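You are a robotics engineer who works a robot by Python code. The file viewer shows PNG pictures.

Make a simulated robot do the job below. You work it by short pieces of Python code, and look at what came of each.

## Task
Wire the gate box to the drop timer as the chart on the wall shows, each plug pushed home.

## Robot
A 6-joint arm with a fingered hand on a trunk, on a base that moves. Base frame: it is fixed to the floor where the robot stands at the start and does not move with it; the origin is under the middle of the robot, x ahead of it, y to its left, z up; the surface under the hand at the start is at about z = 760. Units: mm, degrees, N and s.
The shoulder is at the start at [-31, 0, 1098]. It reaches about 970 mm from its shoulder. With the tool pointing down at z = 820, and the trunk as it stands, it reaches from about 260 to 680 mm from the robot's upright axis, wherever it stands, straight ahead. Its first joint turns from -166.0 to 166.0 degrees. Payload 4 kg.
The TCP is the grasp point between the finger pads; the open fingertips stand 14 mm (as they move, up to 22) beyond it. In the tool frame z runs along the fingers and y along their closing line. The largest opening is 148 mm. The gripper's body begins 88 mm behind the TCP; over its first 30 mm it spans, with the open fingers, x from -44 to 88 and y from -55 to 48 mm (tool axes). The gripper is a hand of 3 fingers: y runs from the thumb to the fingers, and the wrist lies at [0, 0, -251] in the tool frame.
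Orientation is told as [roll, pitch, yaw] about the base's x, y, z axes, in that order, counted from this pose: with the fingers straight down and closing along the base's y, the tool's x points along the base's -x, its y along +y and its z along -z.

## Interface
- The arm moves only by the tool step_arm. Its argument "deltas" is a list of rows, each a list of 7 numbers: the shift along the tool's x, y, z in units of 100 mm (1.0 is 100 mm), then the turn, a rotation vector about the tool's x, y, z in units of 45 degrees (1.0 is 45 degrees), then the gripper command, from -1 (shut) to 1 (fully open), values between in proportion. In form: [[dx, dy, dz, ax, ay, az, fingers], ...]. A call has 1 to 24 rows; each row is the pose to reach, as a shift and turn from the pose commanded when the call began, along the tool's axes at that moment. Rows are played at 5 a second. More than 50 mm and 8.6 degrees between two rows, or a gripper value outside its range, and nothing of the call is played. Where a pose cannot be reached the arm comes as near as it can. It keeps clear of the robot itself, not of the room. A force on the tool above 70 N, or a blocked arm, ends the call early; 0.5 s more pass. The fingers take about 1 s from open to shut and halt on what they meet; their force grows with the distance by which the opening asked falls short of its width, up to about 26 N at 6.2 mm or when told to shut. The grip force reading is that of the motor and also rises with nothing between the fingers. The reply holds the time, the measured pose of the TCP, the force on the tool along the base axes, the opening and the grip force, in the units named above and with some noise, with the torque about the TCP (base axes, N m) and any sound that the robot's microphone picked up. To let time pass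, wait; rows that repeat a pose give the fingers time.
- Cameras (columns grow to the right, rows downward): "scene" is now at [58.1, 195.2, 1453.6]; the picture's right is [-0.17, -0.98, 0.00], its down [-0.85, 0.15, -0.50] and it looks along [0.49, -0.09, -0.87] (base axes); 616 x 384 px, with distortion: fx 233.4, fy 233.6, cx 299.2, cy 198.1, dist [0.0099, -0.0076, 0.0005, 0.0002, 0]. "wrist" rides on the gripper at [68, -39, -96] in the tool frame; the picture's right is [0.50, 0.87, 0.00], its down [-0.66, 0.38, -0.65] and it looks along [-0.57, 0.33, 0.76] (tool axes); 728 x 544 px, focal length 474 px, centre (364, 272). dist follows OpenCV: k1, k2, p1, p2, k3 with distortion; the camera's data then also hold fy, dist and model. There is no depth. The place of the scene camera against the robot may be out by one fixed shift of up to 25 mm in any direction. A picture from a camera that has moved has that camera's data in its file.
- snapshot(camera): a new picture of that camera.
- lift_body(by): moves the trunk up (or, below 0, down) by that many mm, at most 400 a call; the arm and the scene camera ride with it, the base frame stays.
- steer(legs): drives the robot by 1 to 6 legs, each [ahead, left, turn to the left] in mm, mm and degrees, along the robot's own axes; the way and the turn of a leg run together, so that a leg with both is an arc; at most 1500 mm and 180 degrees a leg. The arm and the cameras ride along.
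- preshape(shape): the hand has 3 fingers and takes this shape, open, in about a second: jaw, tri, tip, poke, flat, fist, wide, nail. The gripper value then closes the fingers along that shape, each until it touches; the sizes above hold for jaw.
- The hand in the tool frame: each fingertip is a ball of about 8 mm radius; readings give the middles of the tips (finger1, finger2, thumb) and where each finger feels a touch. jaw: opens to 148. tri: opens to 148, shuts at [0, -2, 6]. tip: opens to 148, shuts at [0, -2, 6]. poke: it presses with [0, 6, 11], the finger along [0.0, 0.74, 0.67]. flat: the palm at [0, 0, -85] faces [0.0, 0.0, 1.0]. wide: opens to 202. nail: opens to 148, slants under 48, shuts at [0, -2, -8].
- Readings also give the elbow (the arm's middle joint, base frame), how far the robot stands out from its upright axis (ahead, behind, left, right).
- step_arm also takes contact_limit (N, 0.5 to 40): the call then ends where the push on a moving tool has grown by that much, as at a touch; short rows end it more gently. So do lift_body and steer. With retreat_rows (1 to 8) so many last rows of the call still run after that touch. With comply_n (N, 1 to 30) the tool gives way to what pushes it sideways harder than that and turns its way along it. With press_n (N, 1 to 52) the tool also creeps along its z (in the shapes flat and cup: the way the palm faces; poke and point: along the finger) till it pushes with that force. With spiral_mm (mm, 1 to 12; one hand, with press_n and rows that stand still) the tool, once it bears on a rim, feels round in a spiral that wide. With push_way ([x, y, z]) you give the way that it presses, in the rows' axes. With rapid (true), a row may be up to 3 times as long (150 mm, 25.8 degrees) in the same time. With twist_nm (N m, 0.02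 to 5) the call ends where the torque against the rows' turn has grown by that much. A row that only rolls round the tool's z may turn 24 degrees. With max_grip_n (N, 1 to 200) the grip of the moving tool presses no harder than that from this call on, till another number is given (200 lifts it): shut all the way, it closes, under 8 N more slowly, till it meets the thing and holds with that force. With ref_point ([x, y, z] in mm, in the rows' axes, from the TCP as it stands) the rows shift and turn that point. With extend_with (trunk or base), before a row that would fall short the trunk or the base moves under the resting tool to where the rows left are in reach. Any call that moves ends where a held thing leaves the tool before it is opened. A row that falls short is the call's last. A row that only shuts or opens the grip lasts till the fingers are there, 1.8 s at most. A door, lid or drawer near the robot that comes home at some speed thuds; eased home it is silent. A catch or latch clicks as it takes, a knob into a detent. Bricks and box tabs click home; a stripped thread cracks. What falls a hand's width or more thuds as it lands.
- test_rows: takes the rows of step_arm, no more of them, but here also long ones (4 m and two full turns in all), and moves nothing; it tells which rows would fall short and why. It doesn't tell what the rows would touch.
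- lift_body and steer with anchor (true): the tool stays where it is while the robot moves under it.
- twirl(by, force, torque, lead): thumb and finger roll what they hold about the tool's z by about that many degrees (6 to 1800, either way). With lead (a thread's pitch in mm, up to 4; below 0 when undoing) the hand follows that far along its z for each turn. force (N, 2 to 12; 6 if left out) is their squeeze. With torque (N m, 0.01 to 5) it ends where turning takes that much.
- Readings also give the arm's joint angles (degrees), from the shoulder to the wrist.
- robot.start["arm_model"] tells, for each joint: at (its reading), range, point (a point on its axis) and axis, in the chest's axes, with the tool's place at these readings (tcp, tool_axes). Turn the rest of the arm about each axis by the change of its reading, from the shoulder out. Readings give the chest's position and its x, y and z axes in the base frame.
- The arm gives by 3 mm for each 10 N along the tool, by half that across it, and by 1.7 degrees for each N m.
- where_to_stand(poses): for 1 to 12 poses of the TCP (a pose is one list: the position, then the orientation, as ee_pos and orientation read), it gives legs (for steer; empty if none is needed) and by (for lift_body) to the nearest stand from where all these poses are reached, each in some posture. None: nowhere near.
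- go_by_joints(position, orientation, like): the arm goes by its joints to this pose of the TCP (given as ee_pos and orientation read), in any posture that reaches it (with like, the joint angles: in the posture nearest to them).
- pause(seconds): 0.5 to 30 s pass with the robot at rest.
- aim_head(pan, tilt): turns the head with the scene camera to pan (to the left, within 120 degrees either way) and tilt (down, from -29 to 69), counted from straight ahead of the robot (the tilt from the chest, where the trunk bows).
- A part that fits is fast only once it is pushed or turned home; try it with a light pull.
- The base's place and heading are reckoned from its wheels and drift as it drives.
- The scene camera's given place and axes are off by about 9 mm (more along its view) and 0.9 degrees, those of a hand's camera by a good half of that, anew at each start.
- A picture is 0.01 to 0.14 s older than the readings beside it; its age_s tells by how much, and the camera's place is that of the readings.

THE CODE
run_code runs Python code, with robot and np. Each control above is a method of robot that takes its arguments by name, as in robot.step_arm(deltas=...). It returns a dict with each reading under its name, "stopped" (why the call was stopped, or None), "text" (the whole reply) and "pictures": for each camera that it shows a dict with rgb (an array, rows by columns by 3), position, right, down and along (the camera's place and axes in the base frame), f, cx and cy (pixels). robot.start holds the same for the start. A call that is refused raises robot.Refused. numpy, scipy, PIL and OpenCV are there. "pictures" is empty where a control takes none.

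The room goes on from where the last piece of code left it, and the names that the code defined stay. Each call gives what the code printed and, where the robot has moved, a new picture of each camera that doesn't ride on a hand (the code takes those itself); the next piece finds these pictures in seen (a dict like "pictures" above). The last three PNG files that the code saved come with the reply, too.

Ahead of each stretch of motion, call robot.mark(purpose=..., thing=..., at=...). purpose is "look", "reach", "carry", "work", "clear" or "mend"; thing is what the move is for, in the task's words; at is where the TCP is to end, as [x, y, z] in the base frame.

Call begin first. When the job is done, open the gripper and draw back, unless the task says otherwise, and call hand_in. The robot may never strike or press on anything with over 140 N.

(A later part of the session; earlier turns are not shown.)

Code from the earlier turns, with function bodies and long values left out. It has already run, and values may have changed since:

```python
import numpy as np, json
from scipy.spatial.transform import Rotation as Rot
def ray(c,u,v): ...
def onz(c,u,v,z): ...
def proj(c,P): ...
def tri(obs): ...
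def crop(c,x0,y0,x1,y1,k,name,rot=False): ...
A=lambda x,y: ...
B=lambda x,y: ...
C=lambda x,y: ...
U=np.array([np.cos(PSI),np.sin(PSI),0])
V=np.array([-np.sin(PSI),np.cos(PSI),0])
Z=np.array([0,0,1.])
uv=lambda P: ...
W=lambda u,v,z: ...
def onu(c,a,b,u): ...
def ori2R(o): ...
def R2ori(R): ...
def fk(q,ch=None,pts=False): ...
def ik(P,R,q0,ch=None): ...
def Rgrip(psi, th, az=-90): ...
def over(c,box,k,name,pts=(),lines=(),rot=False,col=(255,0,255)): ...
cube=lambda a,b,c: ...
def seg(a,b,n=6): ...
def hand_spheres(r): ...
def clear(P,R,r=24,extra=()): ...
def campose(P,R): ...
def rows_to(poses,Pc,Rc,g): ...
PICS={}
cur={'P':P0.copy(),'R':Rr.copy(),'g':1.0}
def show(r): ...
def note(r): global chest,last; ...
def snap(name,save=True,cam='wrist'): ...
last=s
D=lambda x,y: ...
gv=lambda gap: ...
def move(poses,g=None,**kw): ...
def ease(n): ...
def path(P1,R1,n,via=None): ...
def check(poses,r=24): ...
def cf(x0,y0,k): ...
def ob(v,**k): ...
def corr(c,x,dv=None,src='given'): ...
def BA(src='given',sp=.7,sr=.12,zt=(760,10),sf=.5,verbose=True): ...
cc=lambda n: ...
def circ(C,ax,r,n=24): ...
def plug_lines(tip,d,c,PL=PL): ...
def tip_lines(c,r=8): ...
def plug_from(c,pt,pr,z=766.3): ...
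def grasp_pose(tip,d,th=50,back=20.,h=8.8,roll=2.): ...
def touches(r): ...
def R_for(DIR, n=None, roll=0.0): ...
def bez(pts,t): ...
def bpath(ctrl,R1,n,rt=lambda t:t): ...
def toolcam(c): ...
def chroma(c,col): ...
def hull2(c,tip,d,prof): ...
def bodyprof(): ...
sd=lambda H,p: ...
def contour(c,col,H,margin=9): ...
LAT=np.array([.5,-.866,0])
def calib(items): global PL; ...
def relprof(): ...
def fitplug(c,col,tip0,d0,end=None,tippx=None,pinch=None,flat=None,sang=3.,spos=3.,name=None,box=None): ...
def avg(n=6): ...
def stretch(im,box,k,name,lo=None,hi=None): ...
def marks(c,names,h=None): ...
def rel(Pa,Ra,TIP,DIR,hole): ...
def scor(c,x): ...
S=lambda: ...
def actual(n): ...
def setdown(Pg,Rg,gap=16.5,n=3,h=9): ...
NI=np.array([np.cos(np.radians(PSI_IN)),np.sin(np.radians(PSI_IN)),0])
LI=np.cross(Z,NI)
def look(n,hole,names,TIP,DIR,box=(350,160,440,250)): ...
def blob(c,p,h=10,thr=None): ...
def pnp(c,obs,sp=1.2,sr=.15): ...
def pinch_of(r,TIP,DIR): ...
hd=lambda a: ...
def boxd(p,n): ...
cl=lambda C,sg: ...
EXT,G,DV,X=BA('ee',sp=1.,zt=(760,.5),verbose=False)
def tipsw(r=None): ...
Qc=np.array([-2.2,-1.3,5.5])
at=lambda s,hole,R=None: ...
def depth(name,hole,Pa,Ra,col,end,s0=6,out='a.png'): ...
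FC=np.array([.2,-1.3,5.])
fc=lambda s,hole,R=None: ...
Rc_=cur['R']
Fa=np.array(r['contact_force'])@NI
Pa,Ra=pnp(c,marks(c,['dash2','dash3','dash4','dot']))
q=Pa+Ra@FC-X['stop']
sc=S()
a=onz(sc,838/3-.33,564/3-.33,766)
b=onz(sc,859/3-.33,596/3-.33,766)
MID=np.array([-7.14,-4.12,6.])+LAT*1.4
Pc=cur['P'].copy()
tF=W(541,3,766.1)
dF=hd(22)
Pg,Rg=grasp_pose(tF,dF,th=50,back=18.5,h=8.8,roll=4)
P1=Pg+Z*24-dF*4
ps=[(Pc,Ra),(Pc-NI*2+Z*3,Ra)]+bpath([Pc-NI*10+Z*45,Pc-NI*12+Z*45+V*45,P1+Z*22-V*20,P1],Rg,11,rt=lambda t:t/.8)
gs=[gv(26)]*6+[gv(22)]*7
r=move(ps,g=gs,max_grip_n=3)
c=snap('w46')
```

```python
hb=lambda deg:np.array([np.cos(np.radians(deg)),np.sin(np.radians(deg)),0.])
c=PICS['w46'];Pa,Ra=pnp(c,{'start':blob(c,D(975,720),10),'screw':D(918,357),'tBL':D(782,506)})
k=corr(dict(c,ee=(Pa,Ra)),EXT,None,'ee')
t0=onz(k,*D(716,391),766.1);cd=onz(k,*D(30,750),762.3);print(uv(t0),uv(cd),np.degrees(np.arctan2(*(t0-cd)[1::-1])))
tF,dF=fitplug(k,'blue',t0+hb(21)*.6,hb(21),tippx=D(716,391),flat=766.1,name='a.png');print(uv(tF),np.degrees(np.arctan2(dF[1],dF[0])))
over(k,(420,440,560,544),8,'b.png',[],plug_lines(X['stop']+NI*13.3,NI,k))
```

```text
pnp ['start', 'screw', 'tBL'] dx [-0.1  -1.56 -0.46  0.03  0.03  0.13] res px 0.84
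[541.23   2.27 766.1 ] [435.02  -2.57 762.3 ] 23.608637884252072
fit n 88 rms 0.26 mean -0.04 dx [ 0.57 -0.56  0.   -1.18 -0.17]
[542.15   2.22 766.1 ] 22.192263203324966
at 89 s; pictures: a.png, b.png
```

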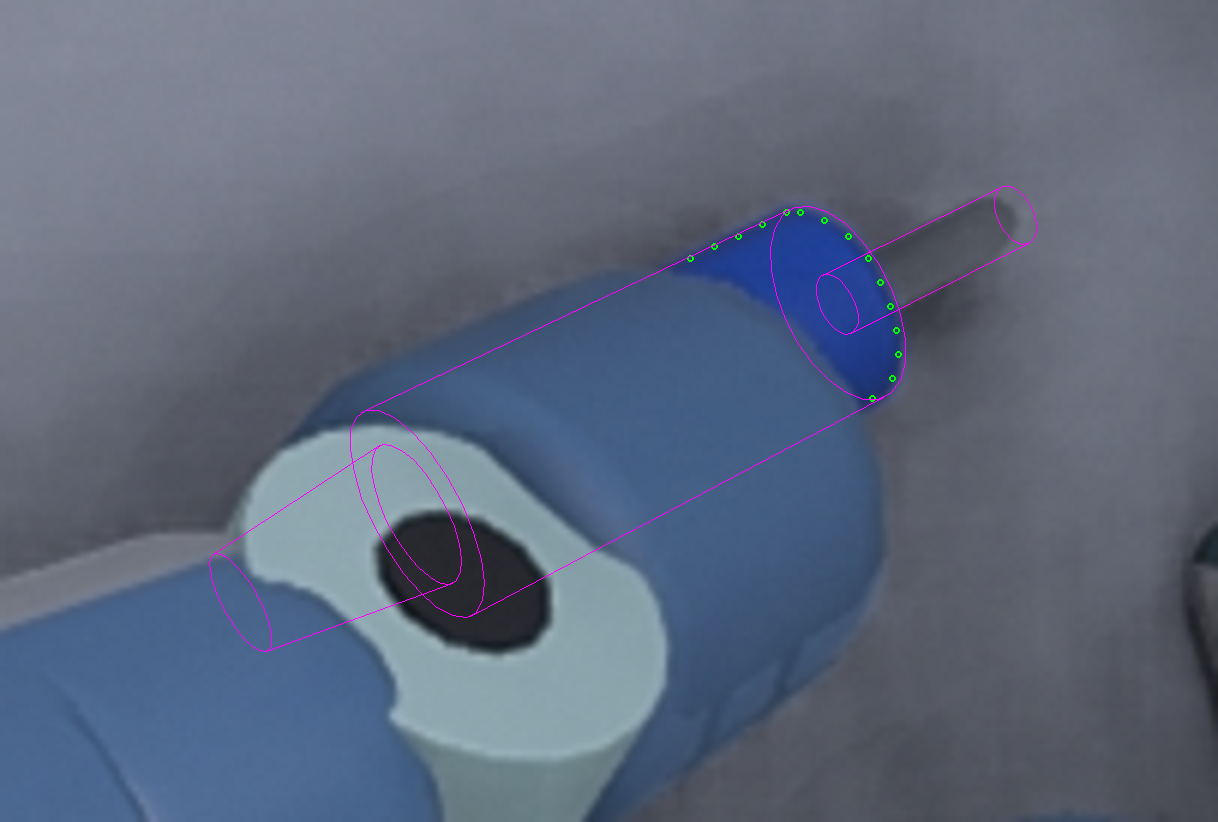

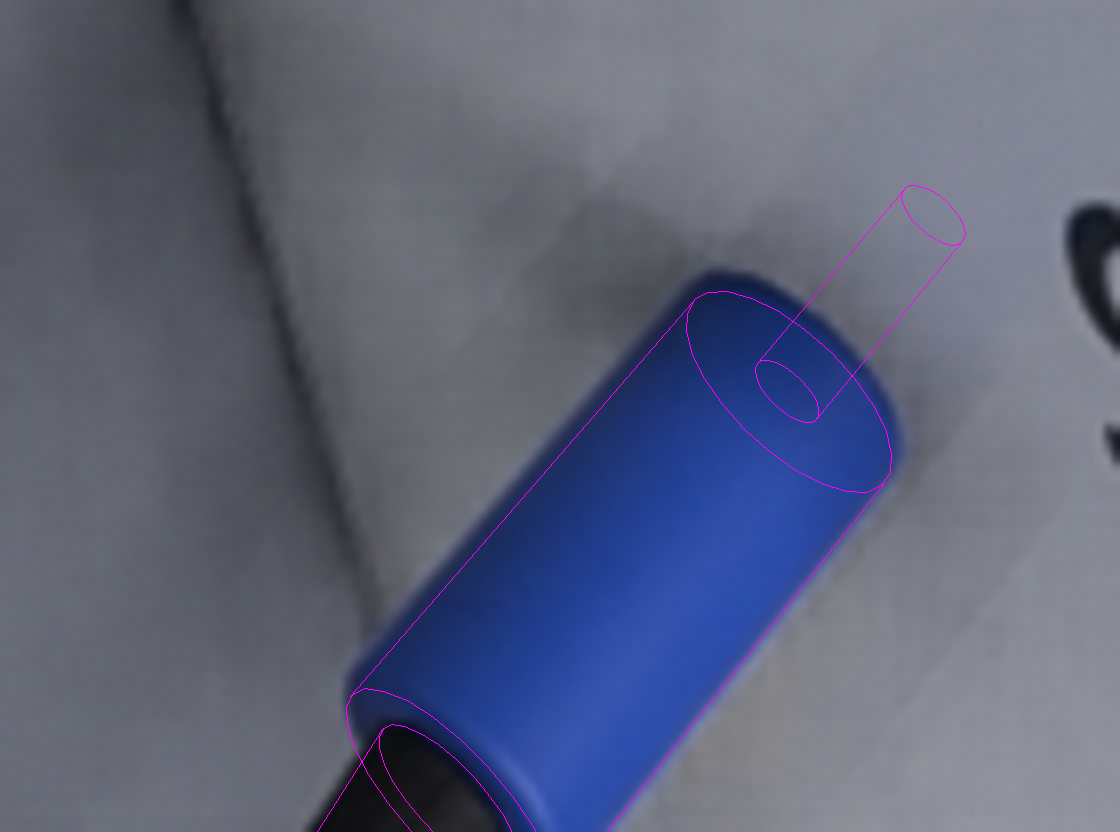

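```python
cur.update(P=Pa,R=Ra)
Pg,Rg=grasp_pose(tF,dF,th=50,back=18.5,h=8.8,roll=4)
robot.mark(purpose='reach',thing='second blue plug',at=Pg.round(1).tolist())
r=move(path(Pg+Z*10,Rg,5,via=Pg+Z*22),g=gv(17));tipsw();c=snap('w47')
```

```text
t 90.0 stop None | uvz [510.25   2.4  789.4 ] ori [26.6, 44.5, -119.1] F [0.63 1.36 0.4 ] M [ 0.02 -0.02  0.01] gap 15.0 ff 0.1
   tips [[13.9, 8.5, 5.8], [-14.5, 7.7, 6.1], [0.1, -16.6, 5.9]] q [-16.2, 44.1, 0.0, 129.2, -7.2, -51.8, 62.0] chest [-61.2, -0.4, 1102.9]
   >> joints allow a turn about the tool's z of: [110.0, -230.0]
th 50.4 tips [array([525.1,   1.6, 798.2]), array([509.6, -10.7, 777.8]), array([509.3,  17.5, 780.4])] r [16.29 16.42 16.6 ]
at 90 s; pictures: scene, w47.png
```

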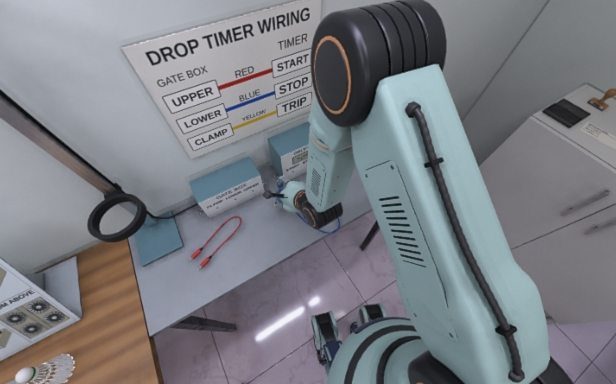

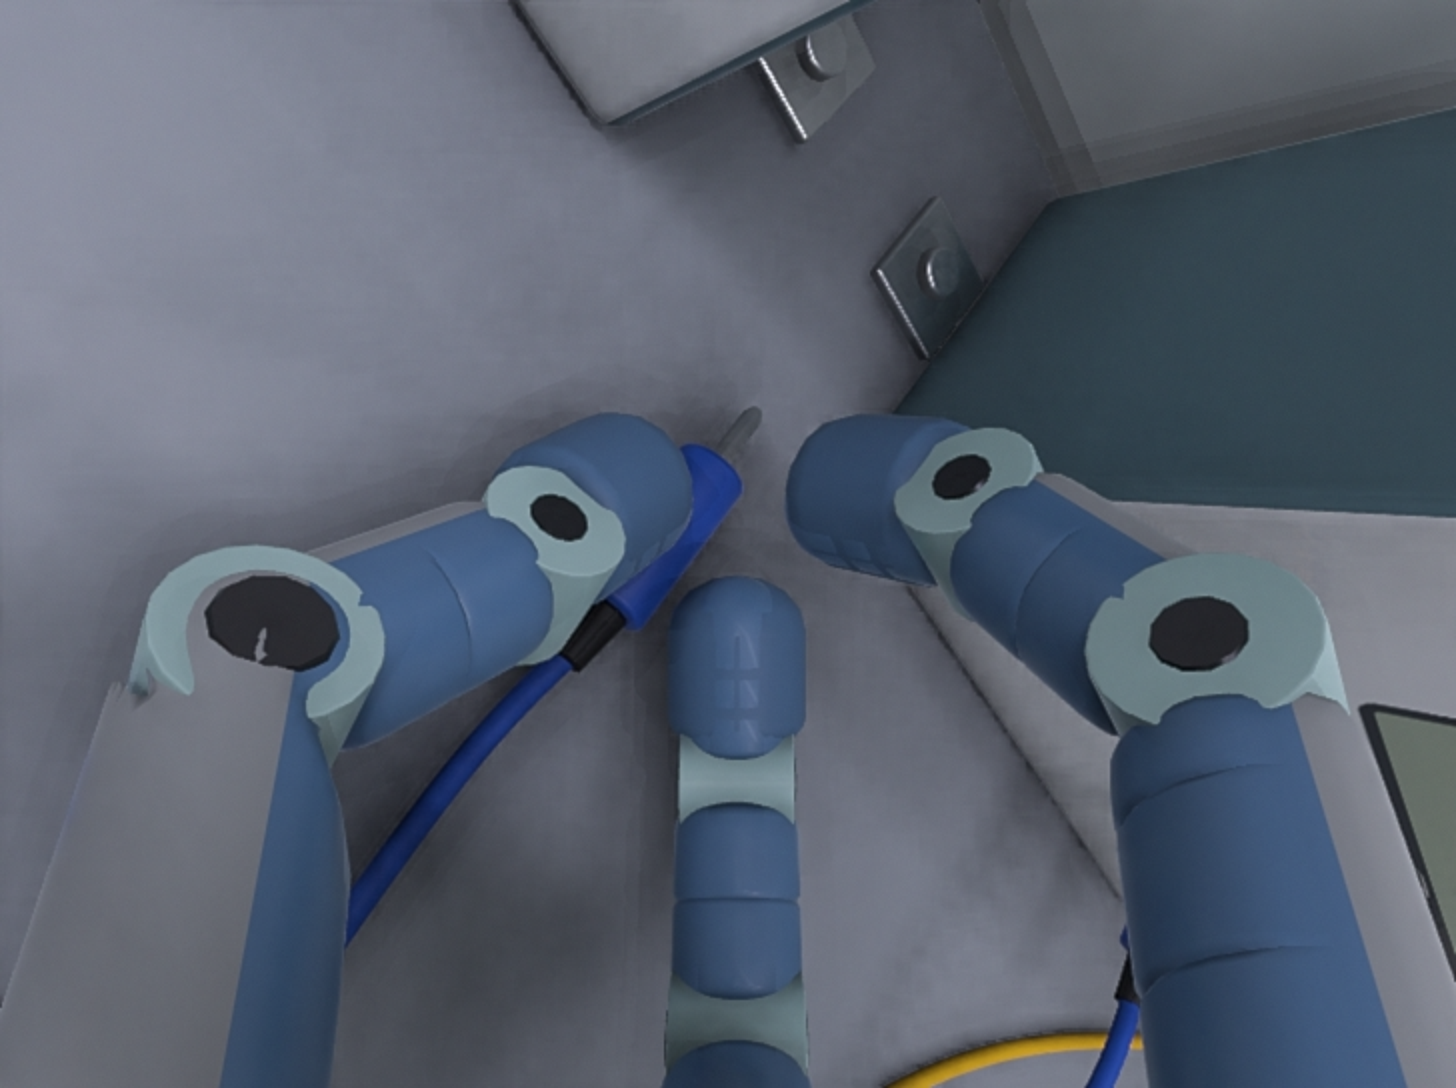

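```python
c=PICS['w47'];Pa,Ra=pnp(c,{'screw':D(941,271)})
k=corr(dict(c,ee=(Pa,Ra)),EXT,None,'ee')
t0,d0=plug_from(k,D(755,411),D(570,659))
tF,dF=fitplug(k,'blue',t0,d0,tippx=D(755,411),end=D(570,659),flat=766.1);print(uv(tF),np.degrees(np.arctan2(dF[1],dF[0])))
cur.update(P=Pa,R=Ra)
Pg,Rg=grasp_pose(tF,dF,th=50,back=18.5,h=8.8,roll=4);print('shift',uv(Pg)-uv(Pa))
def pinch(Pg,Rg,gap=17,sink=2.6,n=3.):
    r=move([(Pg+Z*dz,Rg) for dz in(6,3,1,-.5,-2,-3.5)],g=gv(gap),contact_limit=2.5);cur['R']=Rg;tipsw()
    P=cur['P'].copy()
    r=move([(P-Z*sink*.7,Rg),(P-Z*sink,Rg),(P-Z*sink,Rg)],g=gv(10),max_grip_n=n);tipsw();return r
r=pinch(Pg,Rg);c=snap('w48')
```

```text
pnp ['screw'] dx [-0.1  -0.96  0.09 -0.01 -0.   -0.02] res px 0.04
plug [541.1    4.23 766.3 ] heading 23.6 len 48.8
fit n 165 rms 0.19 mean -0.07 dx [ 0.05  0.07 -0.2   0.24  0.05]
[542.25   4.19 766.09] 23.327789283358044
shift [  1.46  -0.71 -10.64]
t 91.5 stop stopped in row 5: the force on the tool changed by as much as was asked; the commanded pose now lies on the row's line, as far along as the tool got | uvz [512.31   1.07 779.2 ] ori [26.3, 43.9, -117.8] F [-0.68  1.01  1.1 ] M [-0.01 -0.01  0.01] gap 15.4 ff 0.0
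   tips [[13.9, 8.5, 5.8], [-13.2, 7.9, 5.1], [0.1, -16.6, 5.9]] q [-15.4, 45.4, 0.0, 127.9, -9.2, -51.2, 61.8] chest [-61.3, -0.4, 1102.9]
   >> touch: [-, [-21.2, 6.7, 11.3], -]
   >> joints allow a turn about the tool's z of: [110.0, -230.0]
   >> stopped in row 5: the force on the tool changed by as much as was asked; the commanded pose now lies on the row's line, as far along as the tool got
th 49.8 tips [array([527.3,   0.7, 787.8]), array([511.9, -11.7, 769.3]), array([510.9,  16.1, 770.2])] r [16.29 15.38 16.6 ]
  touch f2 [-0.1 -2.3 -9.9]
t 92.3 stop None | uvz [511.04   1.67 776.7 ] ori [26.3, 43.9, -117.8] F [1.09 0.33 3.1 ] M [ 0.02 -0.02  0.01] gap 14.0 ff 2.9
   tips [[9.6, 6.4, 4.6], [-11.1, 8.3, 5.2], [0.8, -13.1, 4.7]] q [-15.4, 45.8, 0.0, 127.8, -9.2, -51.4, 61.8] chest [-61.4, -0.4, 1102.9]
   >> touch: [-, [-11.1, 2.9, 7.3], [-4.0, -10.2, 9.9]]
   >> joints allow a turn about the tool's z of: [110.0, -230.0]
th 49.8 tips [array([522. ,   1. , 782.4]), array([512. , -10.5, 768.3]), array([510.3,  13.9, 770. ])] r [11.54 13.86 13.12]
  touch f2 [-0.3  4.9 -3.1]
  touch th [ 2.4 -4.4 -5.8]
at 92 s; pictures: scene, w48.png
```

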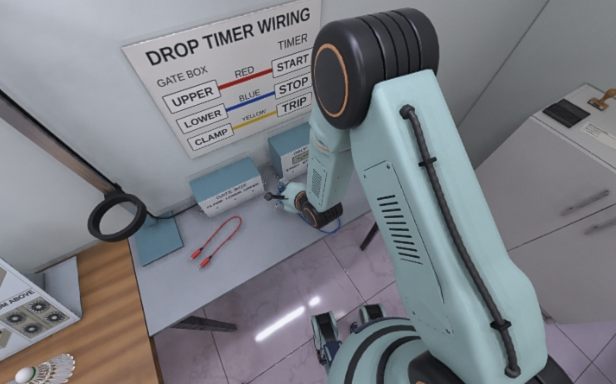

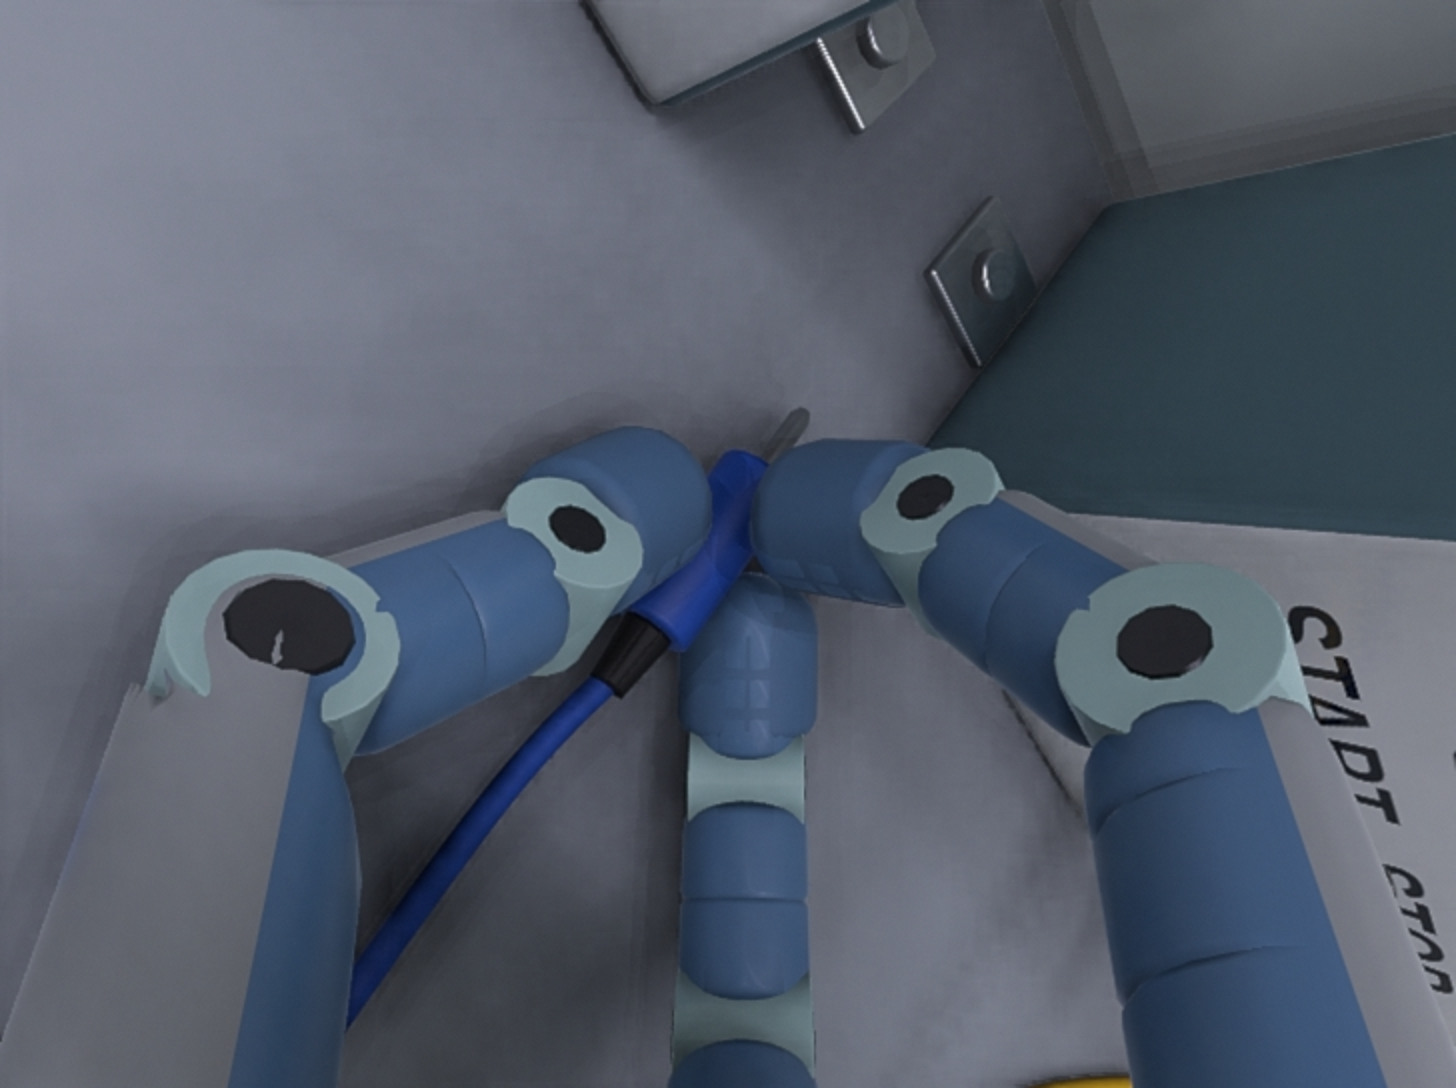

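```python
c=PICS['w48'];Pa,Ra=pnp(c,{'screw':D(997,274)})
k=corr(dict(c,ee=(Pa,Ra)),EXT,None,'ee')
t0,d0=plug_from(k,D(803,412),D(607,686))
tF,dF=fitplug(k,'blue',t0,d0,tippx=D(803,412),end=D(607,686),flat=766.1);print(uv(tF),np.degrees(np.arctan2(dF[1],dF[0])))
TIP=Ra.T@(tF-Pa);DIR=Ra.T@dF;Qt,p_=pinch_of(last,TIP,DIR);print(TIP,DIR,Qt,p_,Qt@LAT)
def upn(g): return NI*np.cos(np.radians(g))+Z*np.sin(np.radians(g))
R1=R_for(DIR,upn(15));print('th',np.degrees(np.arccos(-R1[2,2])))
Q1=X['stop']-NI*(p_+2.5)+Z*15.5;P1=Q1-R1@Qt
cur.update(P=Pa-Z*.8,R=Ra);Pc=cur['P'].copy()
ps=bpath([Pc+Z*30,Pc+Z*48-V*15-U*3,P1+V*45-U*9+Z*4,P1],R1,14,rt=lambda t:(t-.15)/.7)
for p,R in ps: print(uv(p+R@Qt),uv(p+R@TIP),round(np.degrees(np.arccos(-R[2,2])),1))
robot.mark(purpose='carry',thing='second blue plug, onto the plugged-in one to seat the grip',at=P1.round(1).tolist())
r=move(ps);tipsw();c=snap('w49')
```

```text
pnp ['screw'] dx [ 0.49 -0.53  0.79  0.   -0.02 -0.01] res px 0.04
plug [541.22   4.82 766.3 ] heading 25.7 len 49.5
fit n 133 rms 0.34 mean 0.14 dx [ 0.33 -0.16 -0.2  -0.09 -0.  ]
[542.23   4.66 766.09] 25.76173751626852
[10.6   4.25 31.14] [0.58 0.28 0.76] [-7.37 -4.59  7.45] 31.01738077372355 0.28806212175427315
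th 64.93245818204338
[511.29   1.89 770.55] [542.2    4.47 770.54] 49.8
[511.16   1.04 776.66] [542.07   3.62 776.65] 49.8
[510.97  -1.   783.26] [541.89   1.5  783.45] 50.1
[510.92  -4.89 789.93] [541.84  -2.7  790.98] 51.7
[510.8  -11.1  796.23] [541.7   -9.25 798.22] 53.5
[510.69 -19.99 801.78] [541.52 -18.48 804.76] 55.3
[510.68 -31.55 806.28] [541.42 -30.38 810.29] 57.2
[510.91 -45.34 809.6 ] [541.51 -44.5  814.64] 59.2
[511.48 -60.54 811.76] [541.9  -60.01 817.8 ] 61.1
[512.43 -76.09 812.89] [542.65 -75.82 819.87] 62.9
[513.76 -90.86 813.23] [543.77 -90.84 821.07] 64.6
[ 515.17 -103.87  812.98] [ 545.13 -103.9   821.01] 64.9
[ 516.67 -114.62  812.42] [ 546.63 -114.64  820.45] 64.9
[ 518.16 -122.91  811.78] [ 548.12 -122.93  819.8 ] 64.9
t 95.6 stop None | uvz [ 515.5  -122.05  822.2 ] ori [48.4, 50.6, -106.7] F [-0.49  0.4   0.1 ] M [ 0.03 -0.01 -0.03] gap 11.3 ff 2.8
   tips [[8.9, 4.8, 3.8], [-12.7, 6.6, 5.1], [-0.4, -12.9, 5.5]] q [-0.4, 47.2, 0.0, 129.0, -16.6, -69.9, 56.8] chest [-61.4, -0.4, 1102.9]
   >> touch: [-, [-9.6, 1.9, 7.3], [-3.9, -9.0, 7.9]]
   >> joints allow a turn about the tool's z of: [110.0, -230.0]
th 65.1 tips [array([ 523.2, -121.9,  829.8]), array([ 516.3, -134.4,  813.4]), array([ 518.1, -111.4,  813.5])] r [10.11 14.31 12.91]
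  touch f2 [ 2.4  5.5 -0.8]
  touch th [ 1.5 -5.2 -1.9]
at 96 s; pictures: scene, w49.png
```

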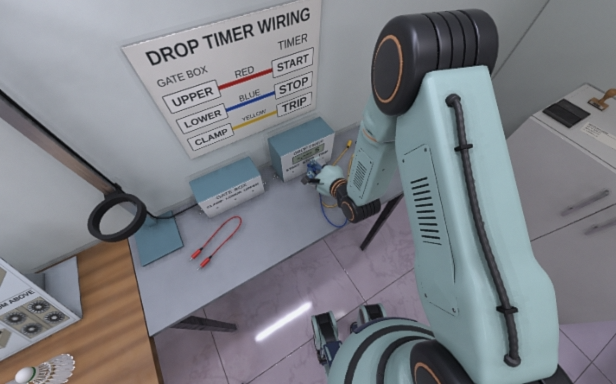

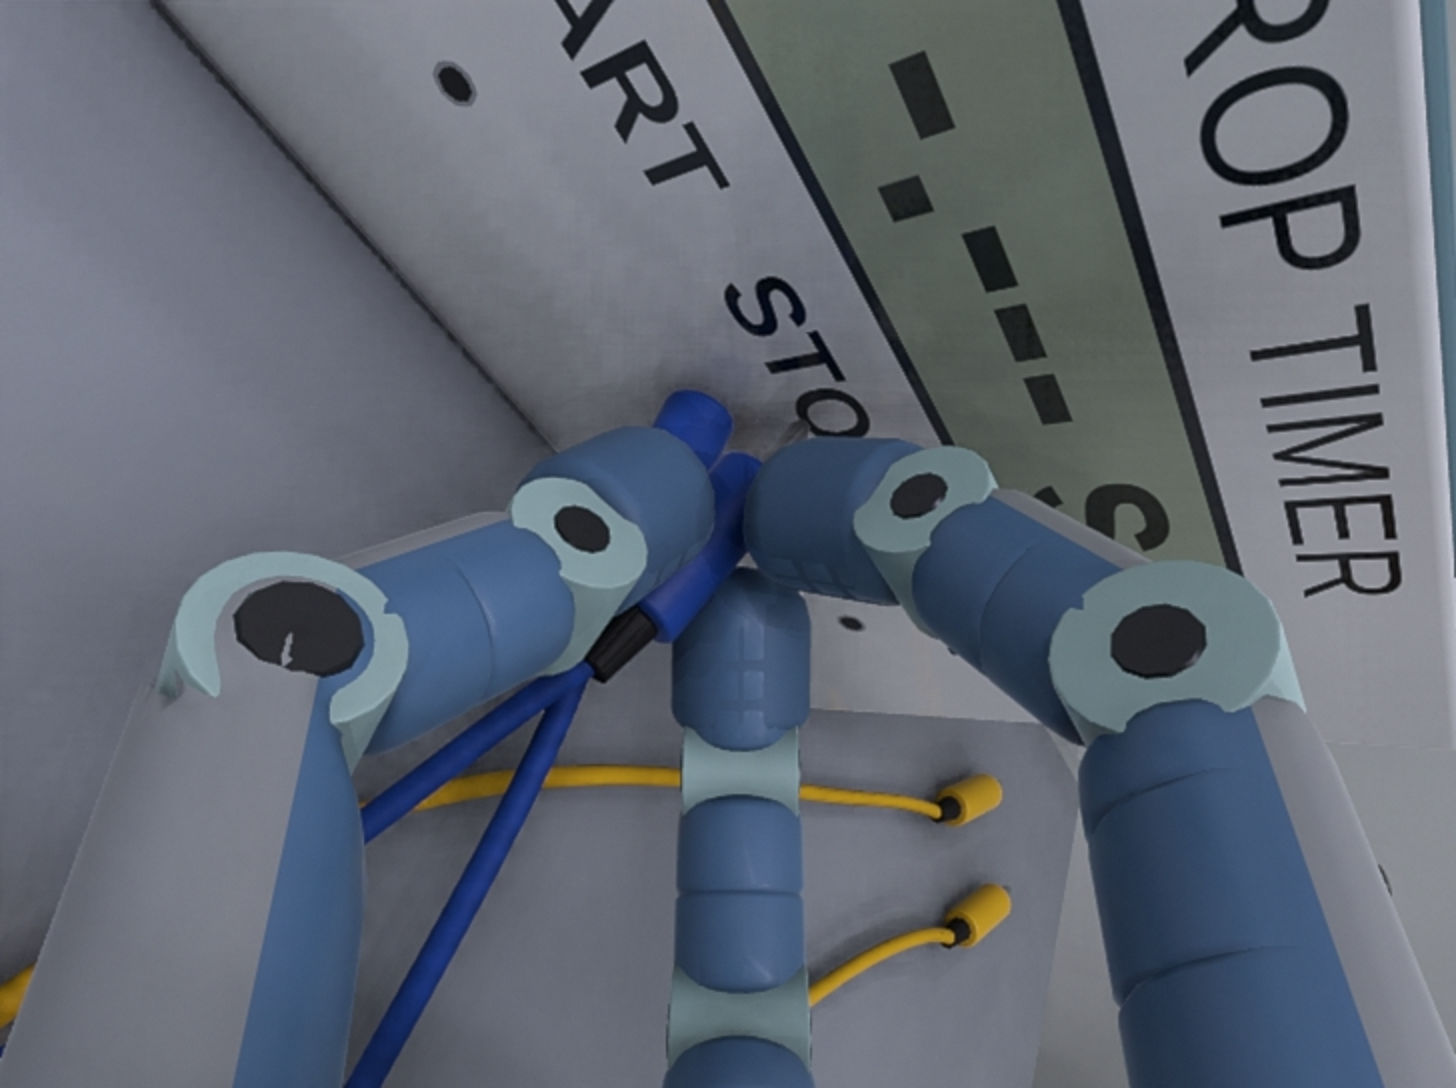

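```python
c=PICS['w49'];Pa,Ra=pnp(c,marks(c,['start','dash1','dot','dash2','dash3','dash4']))
kt=toolcam(c)
TIP1,DIR1=fitplug(kt,'blue',TIP,DIR,end=D(595,670),tippx=D(803,426),pinch=(LAT,.8,.7),sang=5,name='a.png')
Q1t,p1=pinch_of(last,TIP1,DIR1);print(TIP1,DIR1,Q1t,p1);rel(Pa,Ra,TIP1,DIR1,'stop');rel(Pa,Ra,Q1t,DIR1,'stop');rel(Pa,Ra,Qt,DIR,'stop')
```

```text
pnp ['start', 'dash1', 'dot', 'dash2', 'dash3', 'dash4'] dx [-0.81 -0.07  0.13  0.09 -0.02 -0.06] res px 0.12
fit n 125 rms 0.66 mean 0.17 dx [-0.32 -0.98  1.24 -5.92 -5.2 ]
[ 7.03  6.06 33.41] [0.48 0.37 0.8 ] [-8.42 -5.93  7.72] 32.28469252545073
tip-hole (along,left,up) [-2.93 -2.33 20.31] yaw -7.0 pitch 12.2
tip-hole (along,left,up) [-34.24   1.59  13.48] yaw -7.0 pitch 12.2
tip-hole (along,left,up) [-33.85   0.97  15.05] yaw 0.3 pitch 15.2
at 96 s; pictures: a.png
```

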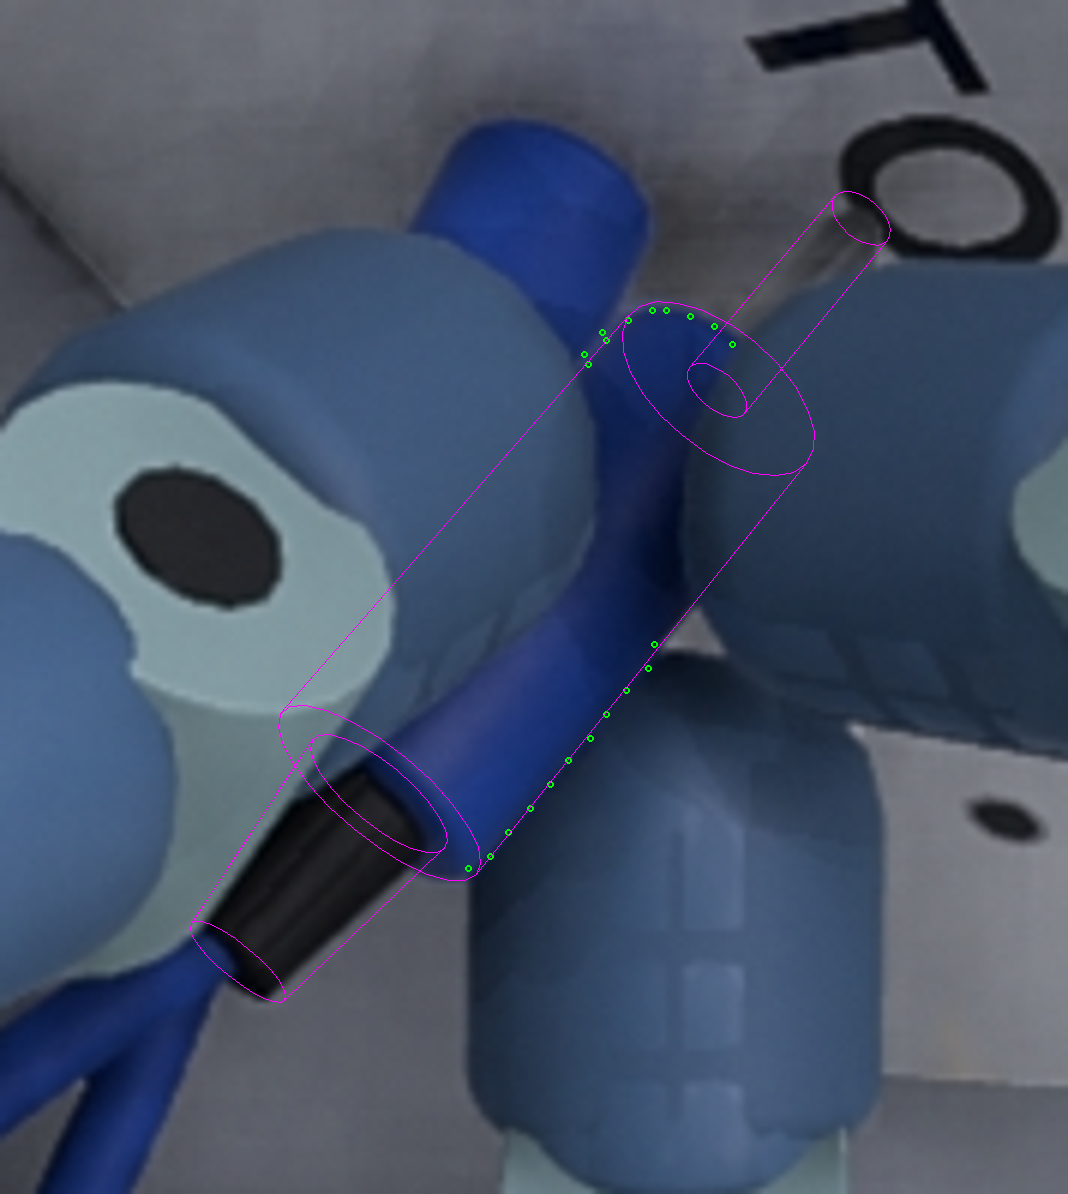

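```python
cur.update(P=Pa,R=Ra);Qt=(Qt+Q1t)/2;Q0=Pa+Ra@Qt;ps=[]
nd=-Z*np.cos(np.radians(15))+NI*np.sin(np.radians(15))
for i,dz in enumerate([2,4.5,7,9.5,11.5,13.5,14.5]):
    f_=min(1,(i+1)/2);R=Rot.from_rotvec(Z*np.radians(3)*f_).as_matrix()@Rot.from_rotvec(-LI*np.radians(7*min(1,max(i-1,0)/4))).as_matrix()@Ra
    ps.append((Q0-LI*1.3*f_+NI*.7*f_-Z*min(dz,3)+nd*max(dz-3,0)-R@Qt,R))
robot.mark(purpose='work',thing='seat the blue plug between the three fingers',at=ps[-1][0].round(1).tolist())
r=move(ps,contact_limit=9);tipsw();c=snap('w50')
```

```text
t 98.1 stop None | uvz [ 518.25 -122.99  811.6 ] ori [57.9, 54.6, -96.5] F [-2.64  1.76  6.8 ] M [ 0.01 -0.04  0.01] gap 12.7 ff 3.1
   tips [[11.1, 5.8, 5.2], [-12.3, 6.6, 5.0], [0.5, -12.1, 4.6]] q [2.2, 54.0, 0.0, 126.0, -22.0, -80.3, 55.8] chest [-61.8, -0.5, 1102.7]
   >> touch: [[5.3, 5.1, 6.8], [-6.9, 3.6, 4.6], [-3.4, -8.0, 7.1]]
   >> joints allow a turn about the tool's z of: [110.0, -220.0]
th 72.1 tips [array([ 527. , -122.3,  821.9]), array([ 520.7, -135. ,  803.3]), array([ 520.9, -112.4,  804.7])] r [12.52 13.96 12.11]
  touch f1 [-0.1 -2.4 -5.6]
  touch f2 [0.6 5.4 3.1]
  touch th [ 2.  -5.5 -1.9]
at 98 s; pictures: scene, w50.png
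```

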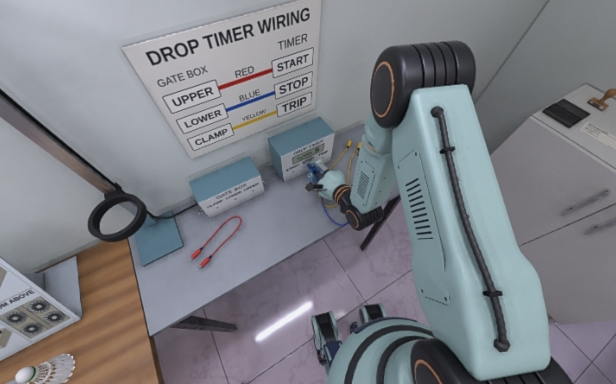

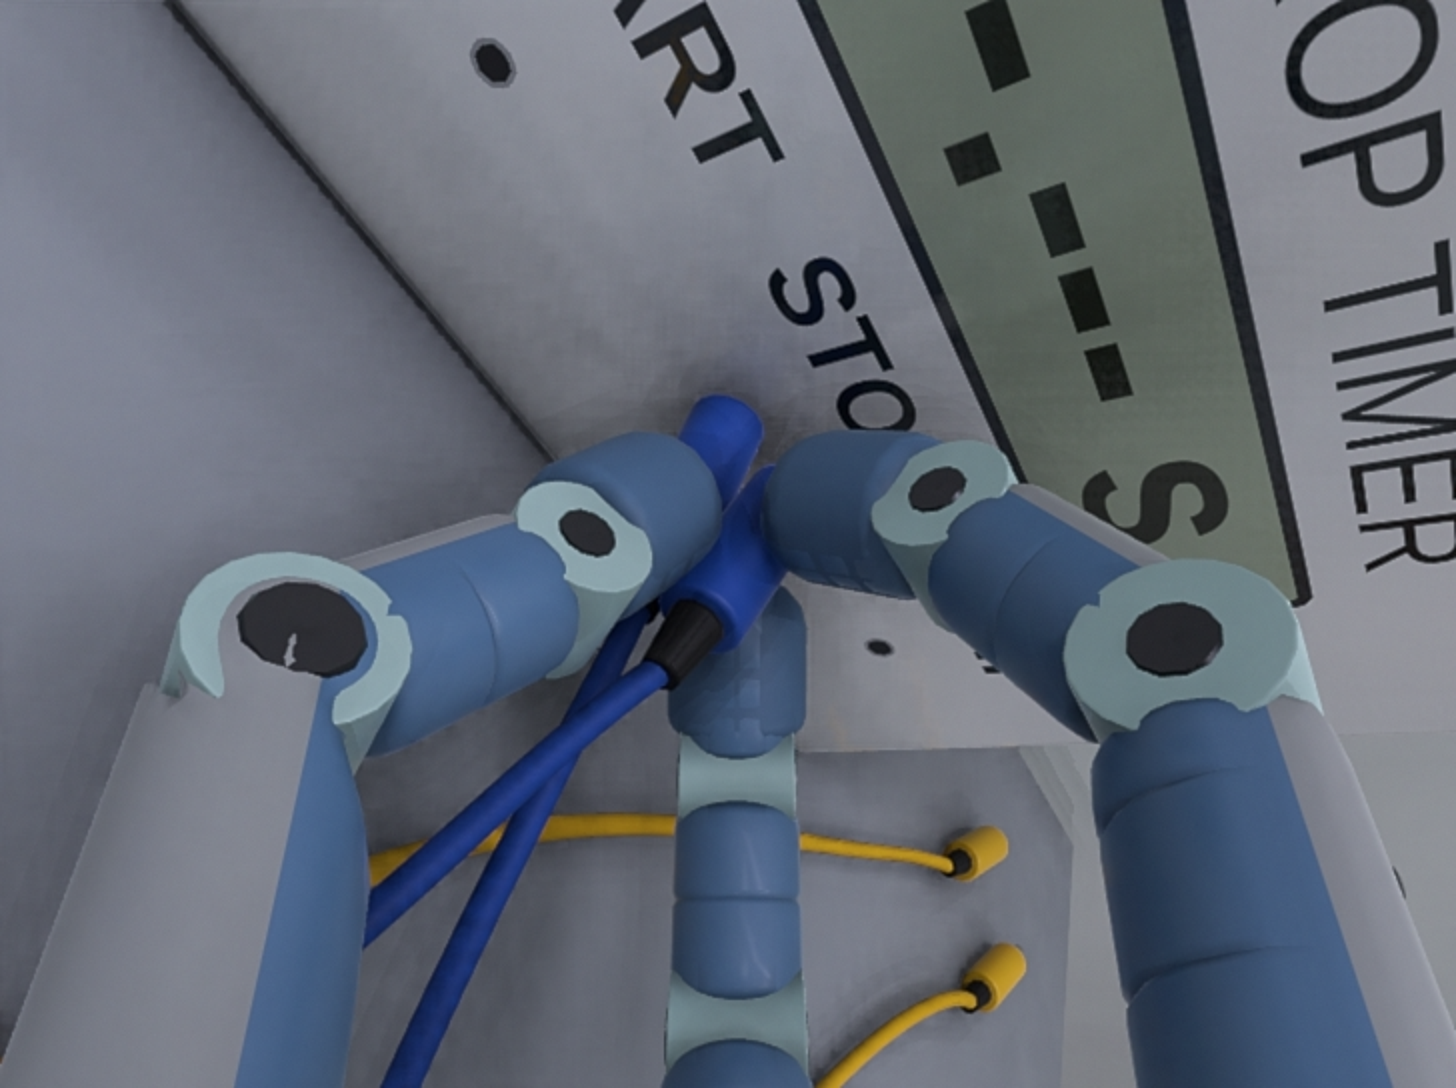

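```python
c=PICS['w50'];Pa,Ra=pnp(c,marks(c,['start','dash1','dot','dash2','dash3','dash4']))
kt=toolcam(c)
d0=np.array([.36,.42,.83]);d0/=np.linalg.norm(d0);t0=np.array([-1.5,-1,6])+d0*32
TIP1,DIR1=fitplug(kt,'blue',t0,d0,end=D(662,672),pinch=(LAT,0.,1.2),sang=12,name='a.png')
Q1t,p1=pinch_of(last,TIP1,DIR1);print(TIP1,DIR1,Q1t,p1);rel(Pa,Ra,TIP1,DIR1,'stop');rel(Pa,Ra,Q1t,DIR1,'stop')
```

```text
pnp ['start', 'dot', 'dash2', 'dash3', 'dash4'] dx [-2.23 -1.5  -1.33 -0.01  0.02  0.04] res px 0.15
fit n 132 rms 0.74 mean 0.18 dx [ 0.54 -1.1  -4.02 71.13 54.26]
[30.42 -2.    8.9 ] [0.98 0.01 0.22] [-5.   -2.25  0.85] 36.32681430851402
tip-hole (along,left,up) [-19.77  16.62  35.06] yaw 29.6 pitch 46.9
tip-hole (along,left,up) [-36.93  -1.34   8.55] yaw 29.6 pitch 46.9
at 98 s; pictures: a.png
```

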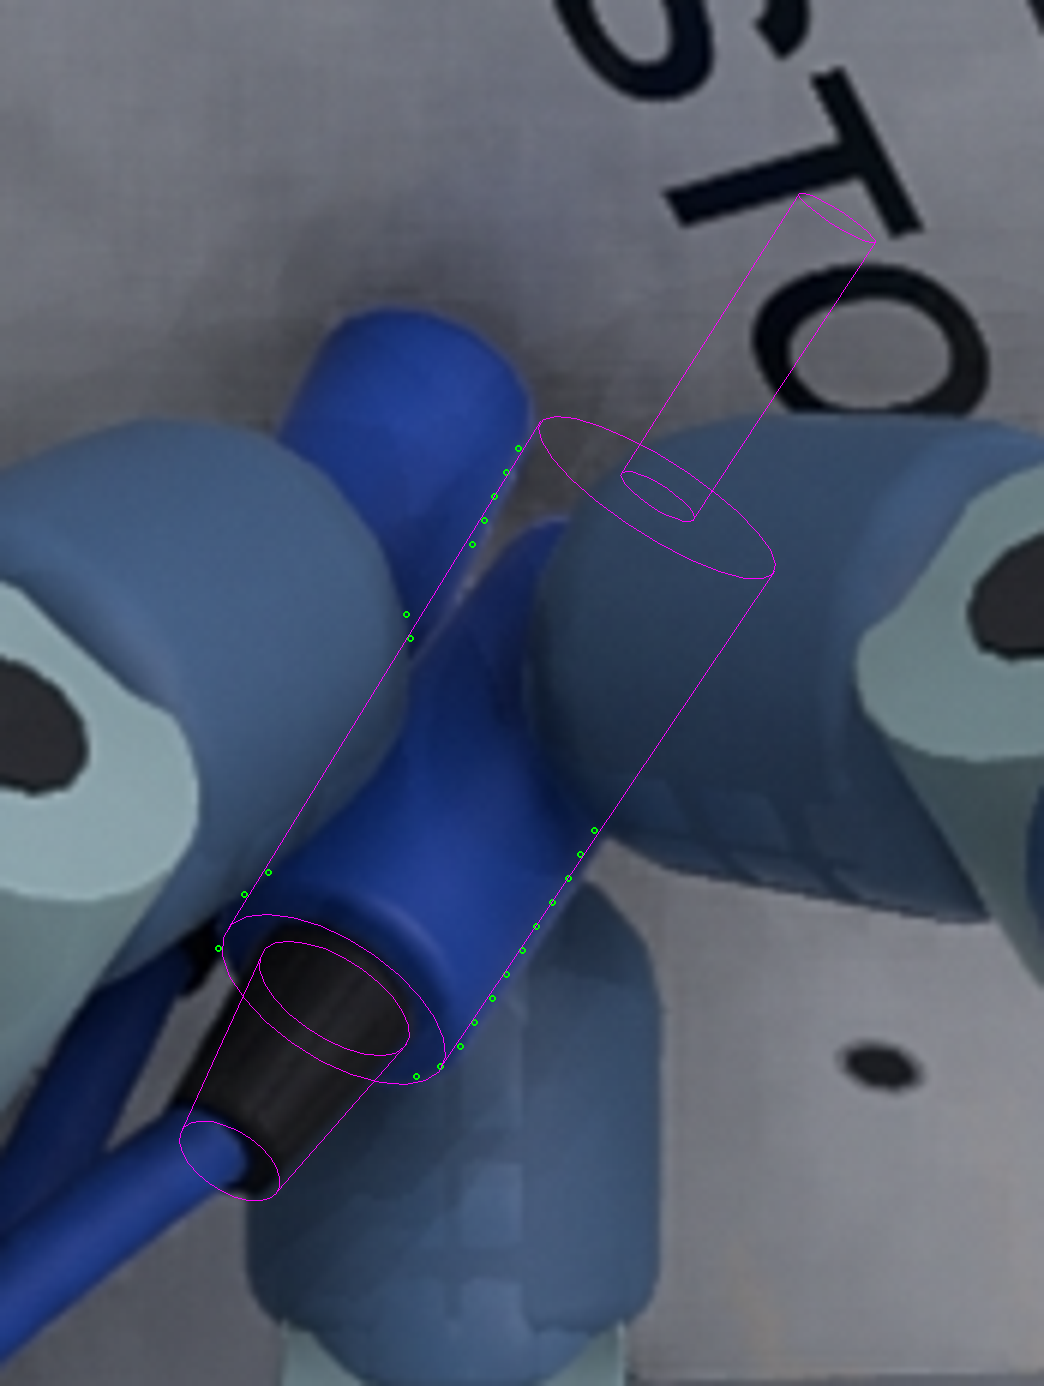

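```python
_contour=contour;KEEP=[None]
def contour(c,col,H,margin=9):
    p=_contour(c,col,H,margin)
    return p if KEEP[0] is None else p[KEEP[0](p)]
KEEP[0]=lambda p:~((p[:,1]<258)&((p[:,0]-360)*(230-258)-(p[:,1]-258)*(377-360)>0))&(p[:,1]>231)
for l0 in(0.,1.5):
    TIP1,DIR1=fitplug(kt,'blue',t0,d0,end=D(662,672),pinch=(LAT,l0,1.2),sang=8,name='a.png')
    Q1t,p1=pinch_of(last,TIP1,DIR1);print(TIP1,DIR1,Q1t,p1);rel(Pa,Ra,TIP1,DIR1,'stop');rel(Pa,Ra,Q1t,DIR1,'stop')
KEEP[0]=None
```

```text
fit n 130 rms 0.75 mean 0.07 dx [-1.04 -0.23 -2.53 -3.23 -9.47]
[ 4.24 10.56 32.45] [0.21 0.37 0.9 ] [-2.6  -1.27  3.42] 32.08341639514431
tip-hole (along,left,up) [-2.43 -7.74 12.63] yaw -12.2 pitch 4.4
tip-hole (along,left,up) [-33.69  -0.95  10.2 ] yaw -12.2 pitch 4.4
fit n 128 rms 0.73 mean -0.01 dx [-0.51 -0.54 -3.16 -3.81 -9.94]
[ 4.37 10.32 31.87] [0.2  0.37 0.91] [-1.95 -1.36  3.35] 31.454691784605917
tip-hole (along,left,up) [-2.98 -7.47 12.8 ] yaw -12.7 pitch 3.8
tip-hole (along,left,up) [-33.59  -0.54  10.71] yaw -12.7 pitch 3.8
at 98 s; pictures: a.png
```

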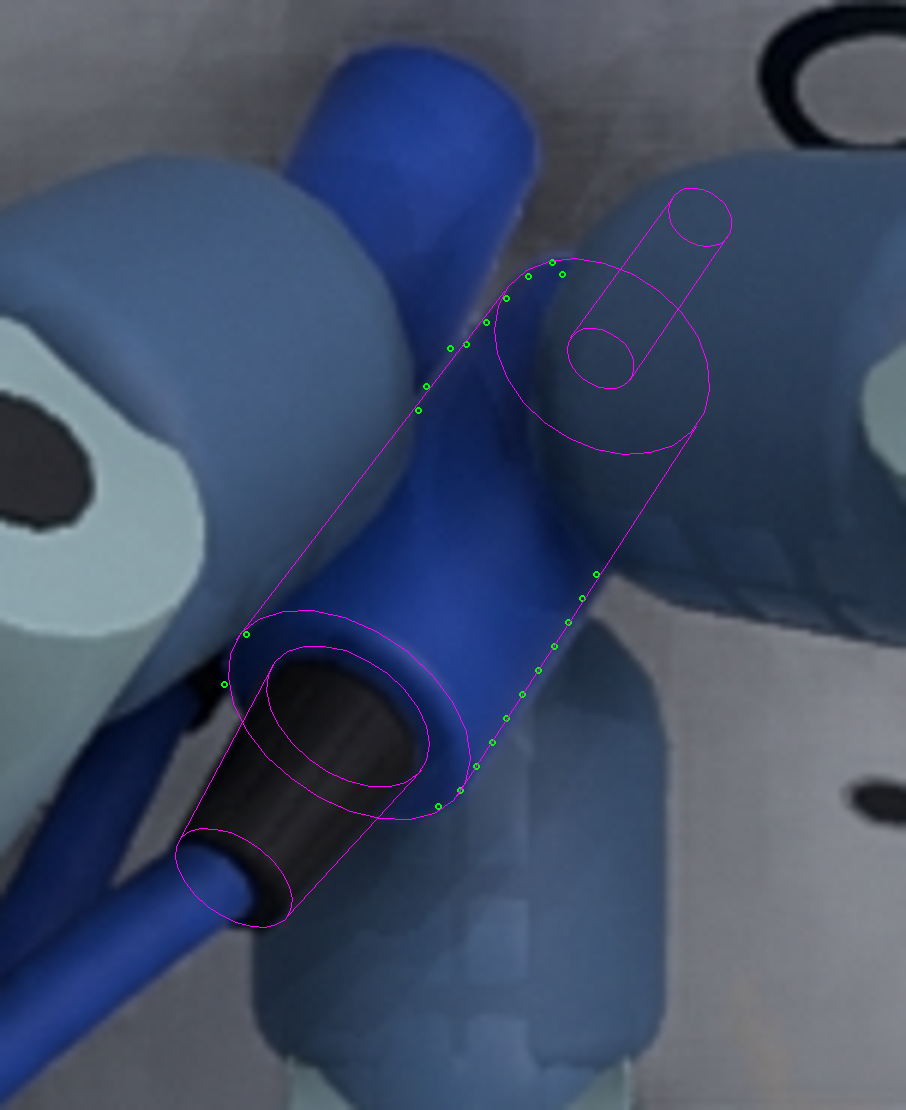

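```python
cur.update(P=Pa+NI*.8-Z*1.6,R=Ra);Pc=cur['P'].copy()
R1=Rgrip(20.95+2,73,30);P1=X['lower']-NI*45-R1@Qc
ps=[(Pc+Z*1,Ra),(Pc+Z*2,Ra)]+bpath([Pc+Z*45-NI*6,Pc+Z*32-U*20+V*20,P1-V*90+Z*12-U*8,P1],R1,15)
for p,R in ps: print(uv(p+R@Qc),round(np.degrees(np.arccos(-R[2,2])),1))
robot.mark(purpose='carry',thing='second blue plug to the LOWER socket',at=P1.round(1).tolist())
r=move(ps,g=-1,max_grip_n=5.5);tipsw();c=snap('w51')
```

```text
[ 520.87 -123.64  805.55] 72.0
[ 520.87 -123.64  806.55] 72.0
[ 519.79 -123.39  811.44] 72.1
[ 518.3  -122.23  818.39] 72.1
[ 516.37 -119.25  824.55] 72.2
[ 514.07 -113.31  829.16] 72.3
[ 511.56 -103.14  831.69] 72.3
[509.04 -87.72 831.89] 72.4
[506.76 -66.62 829.9 ] 72.5
[504.95 -40.21 826.1 ] 72.6
[503.77  -9.75 821.11] 72.6
[503.28  22.76 815.6 ] 72.7
[503.46  55.03 810.19] 72.8
[504.18  84.86 805.35] 72.9
[505.27 110.6  801.36] 72.9
[506.53 131.36 798.32] 73.0
[507.76 147.01 796.17] 73.0
t 102.0 stop None | uvz [504.  146.3 799.8] ori [58.5, 55.8, -94.2] F [-0.2  -0.24  0.1 ] M [ 0.03  0.01 -0.01] gap 11.5 ff 3.5
   tips [[10.2, 4.7, 3.7], [-12.6, 7.9, 5.4], [-0.1, -12.1, 6.1]] q [-40.9, 58.8, 0.0, 126.9, 18.8, -86.6, 58.4] chest [-59.6, -1.0, 1102.5]
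   >> touch: [[3.4, 3.2, 6.4], [-6.5, 4.0, 5.4], [-0.9, -5.4, 5.4]]
   >> joints allow a turn about the tool's z of: [110.0, -230.0]
th 72.9 tips [array([510.8, 147.5, 809.4]), array([507.5, 133.2, 791.6]), array([507.7, 156.8, 792.1])] r [11.23 14.87 12.1 ]
  touch f1 [ 0.7 -2.1 -7.1]
  touch f2 [0.8 6.5 3.2]
  touch th [ 0.3 -6.2  2.8]
at 102 s; pictures: scene, w51.png
```

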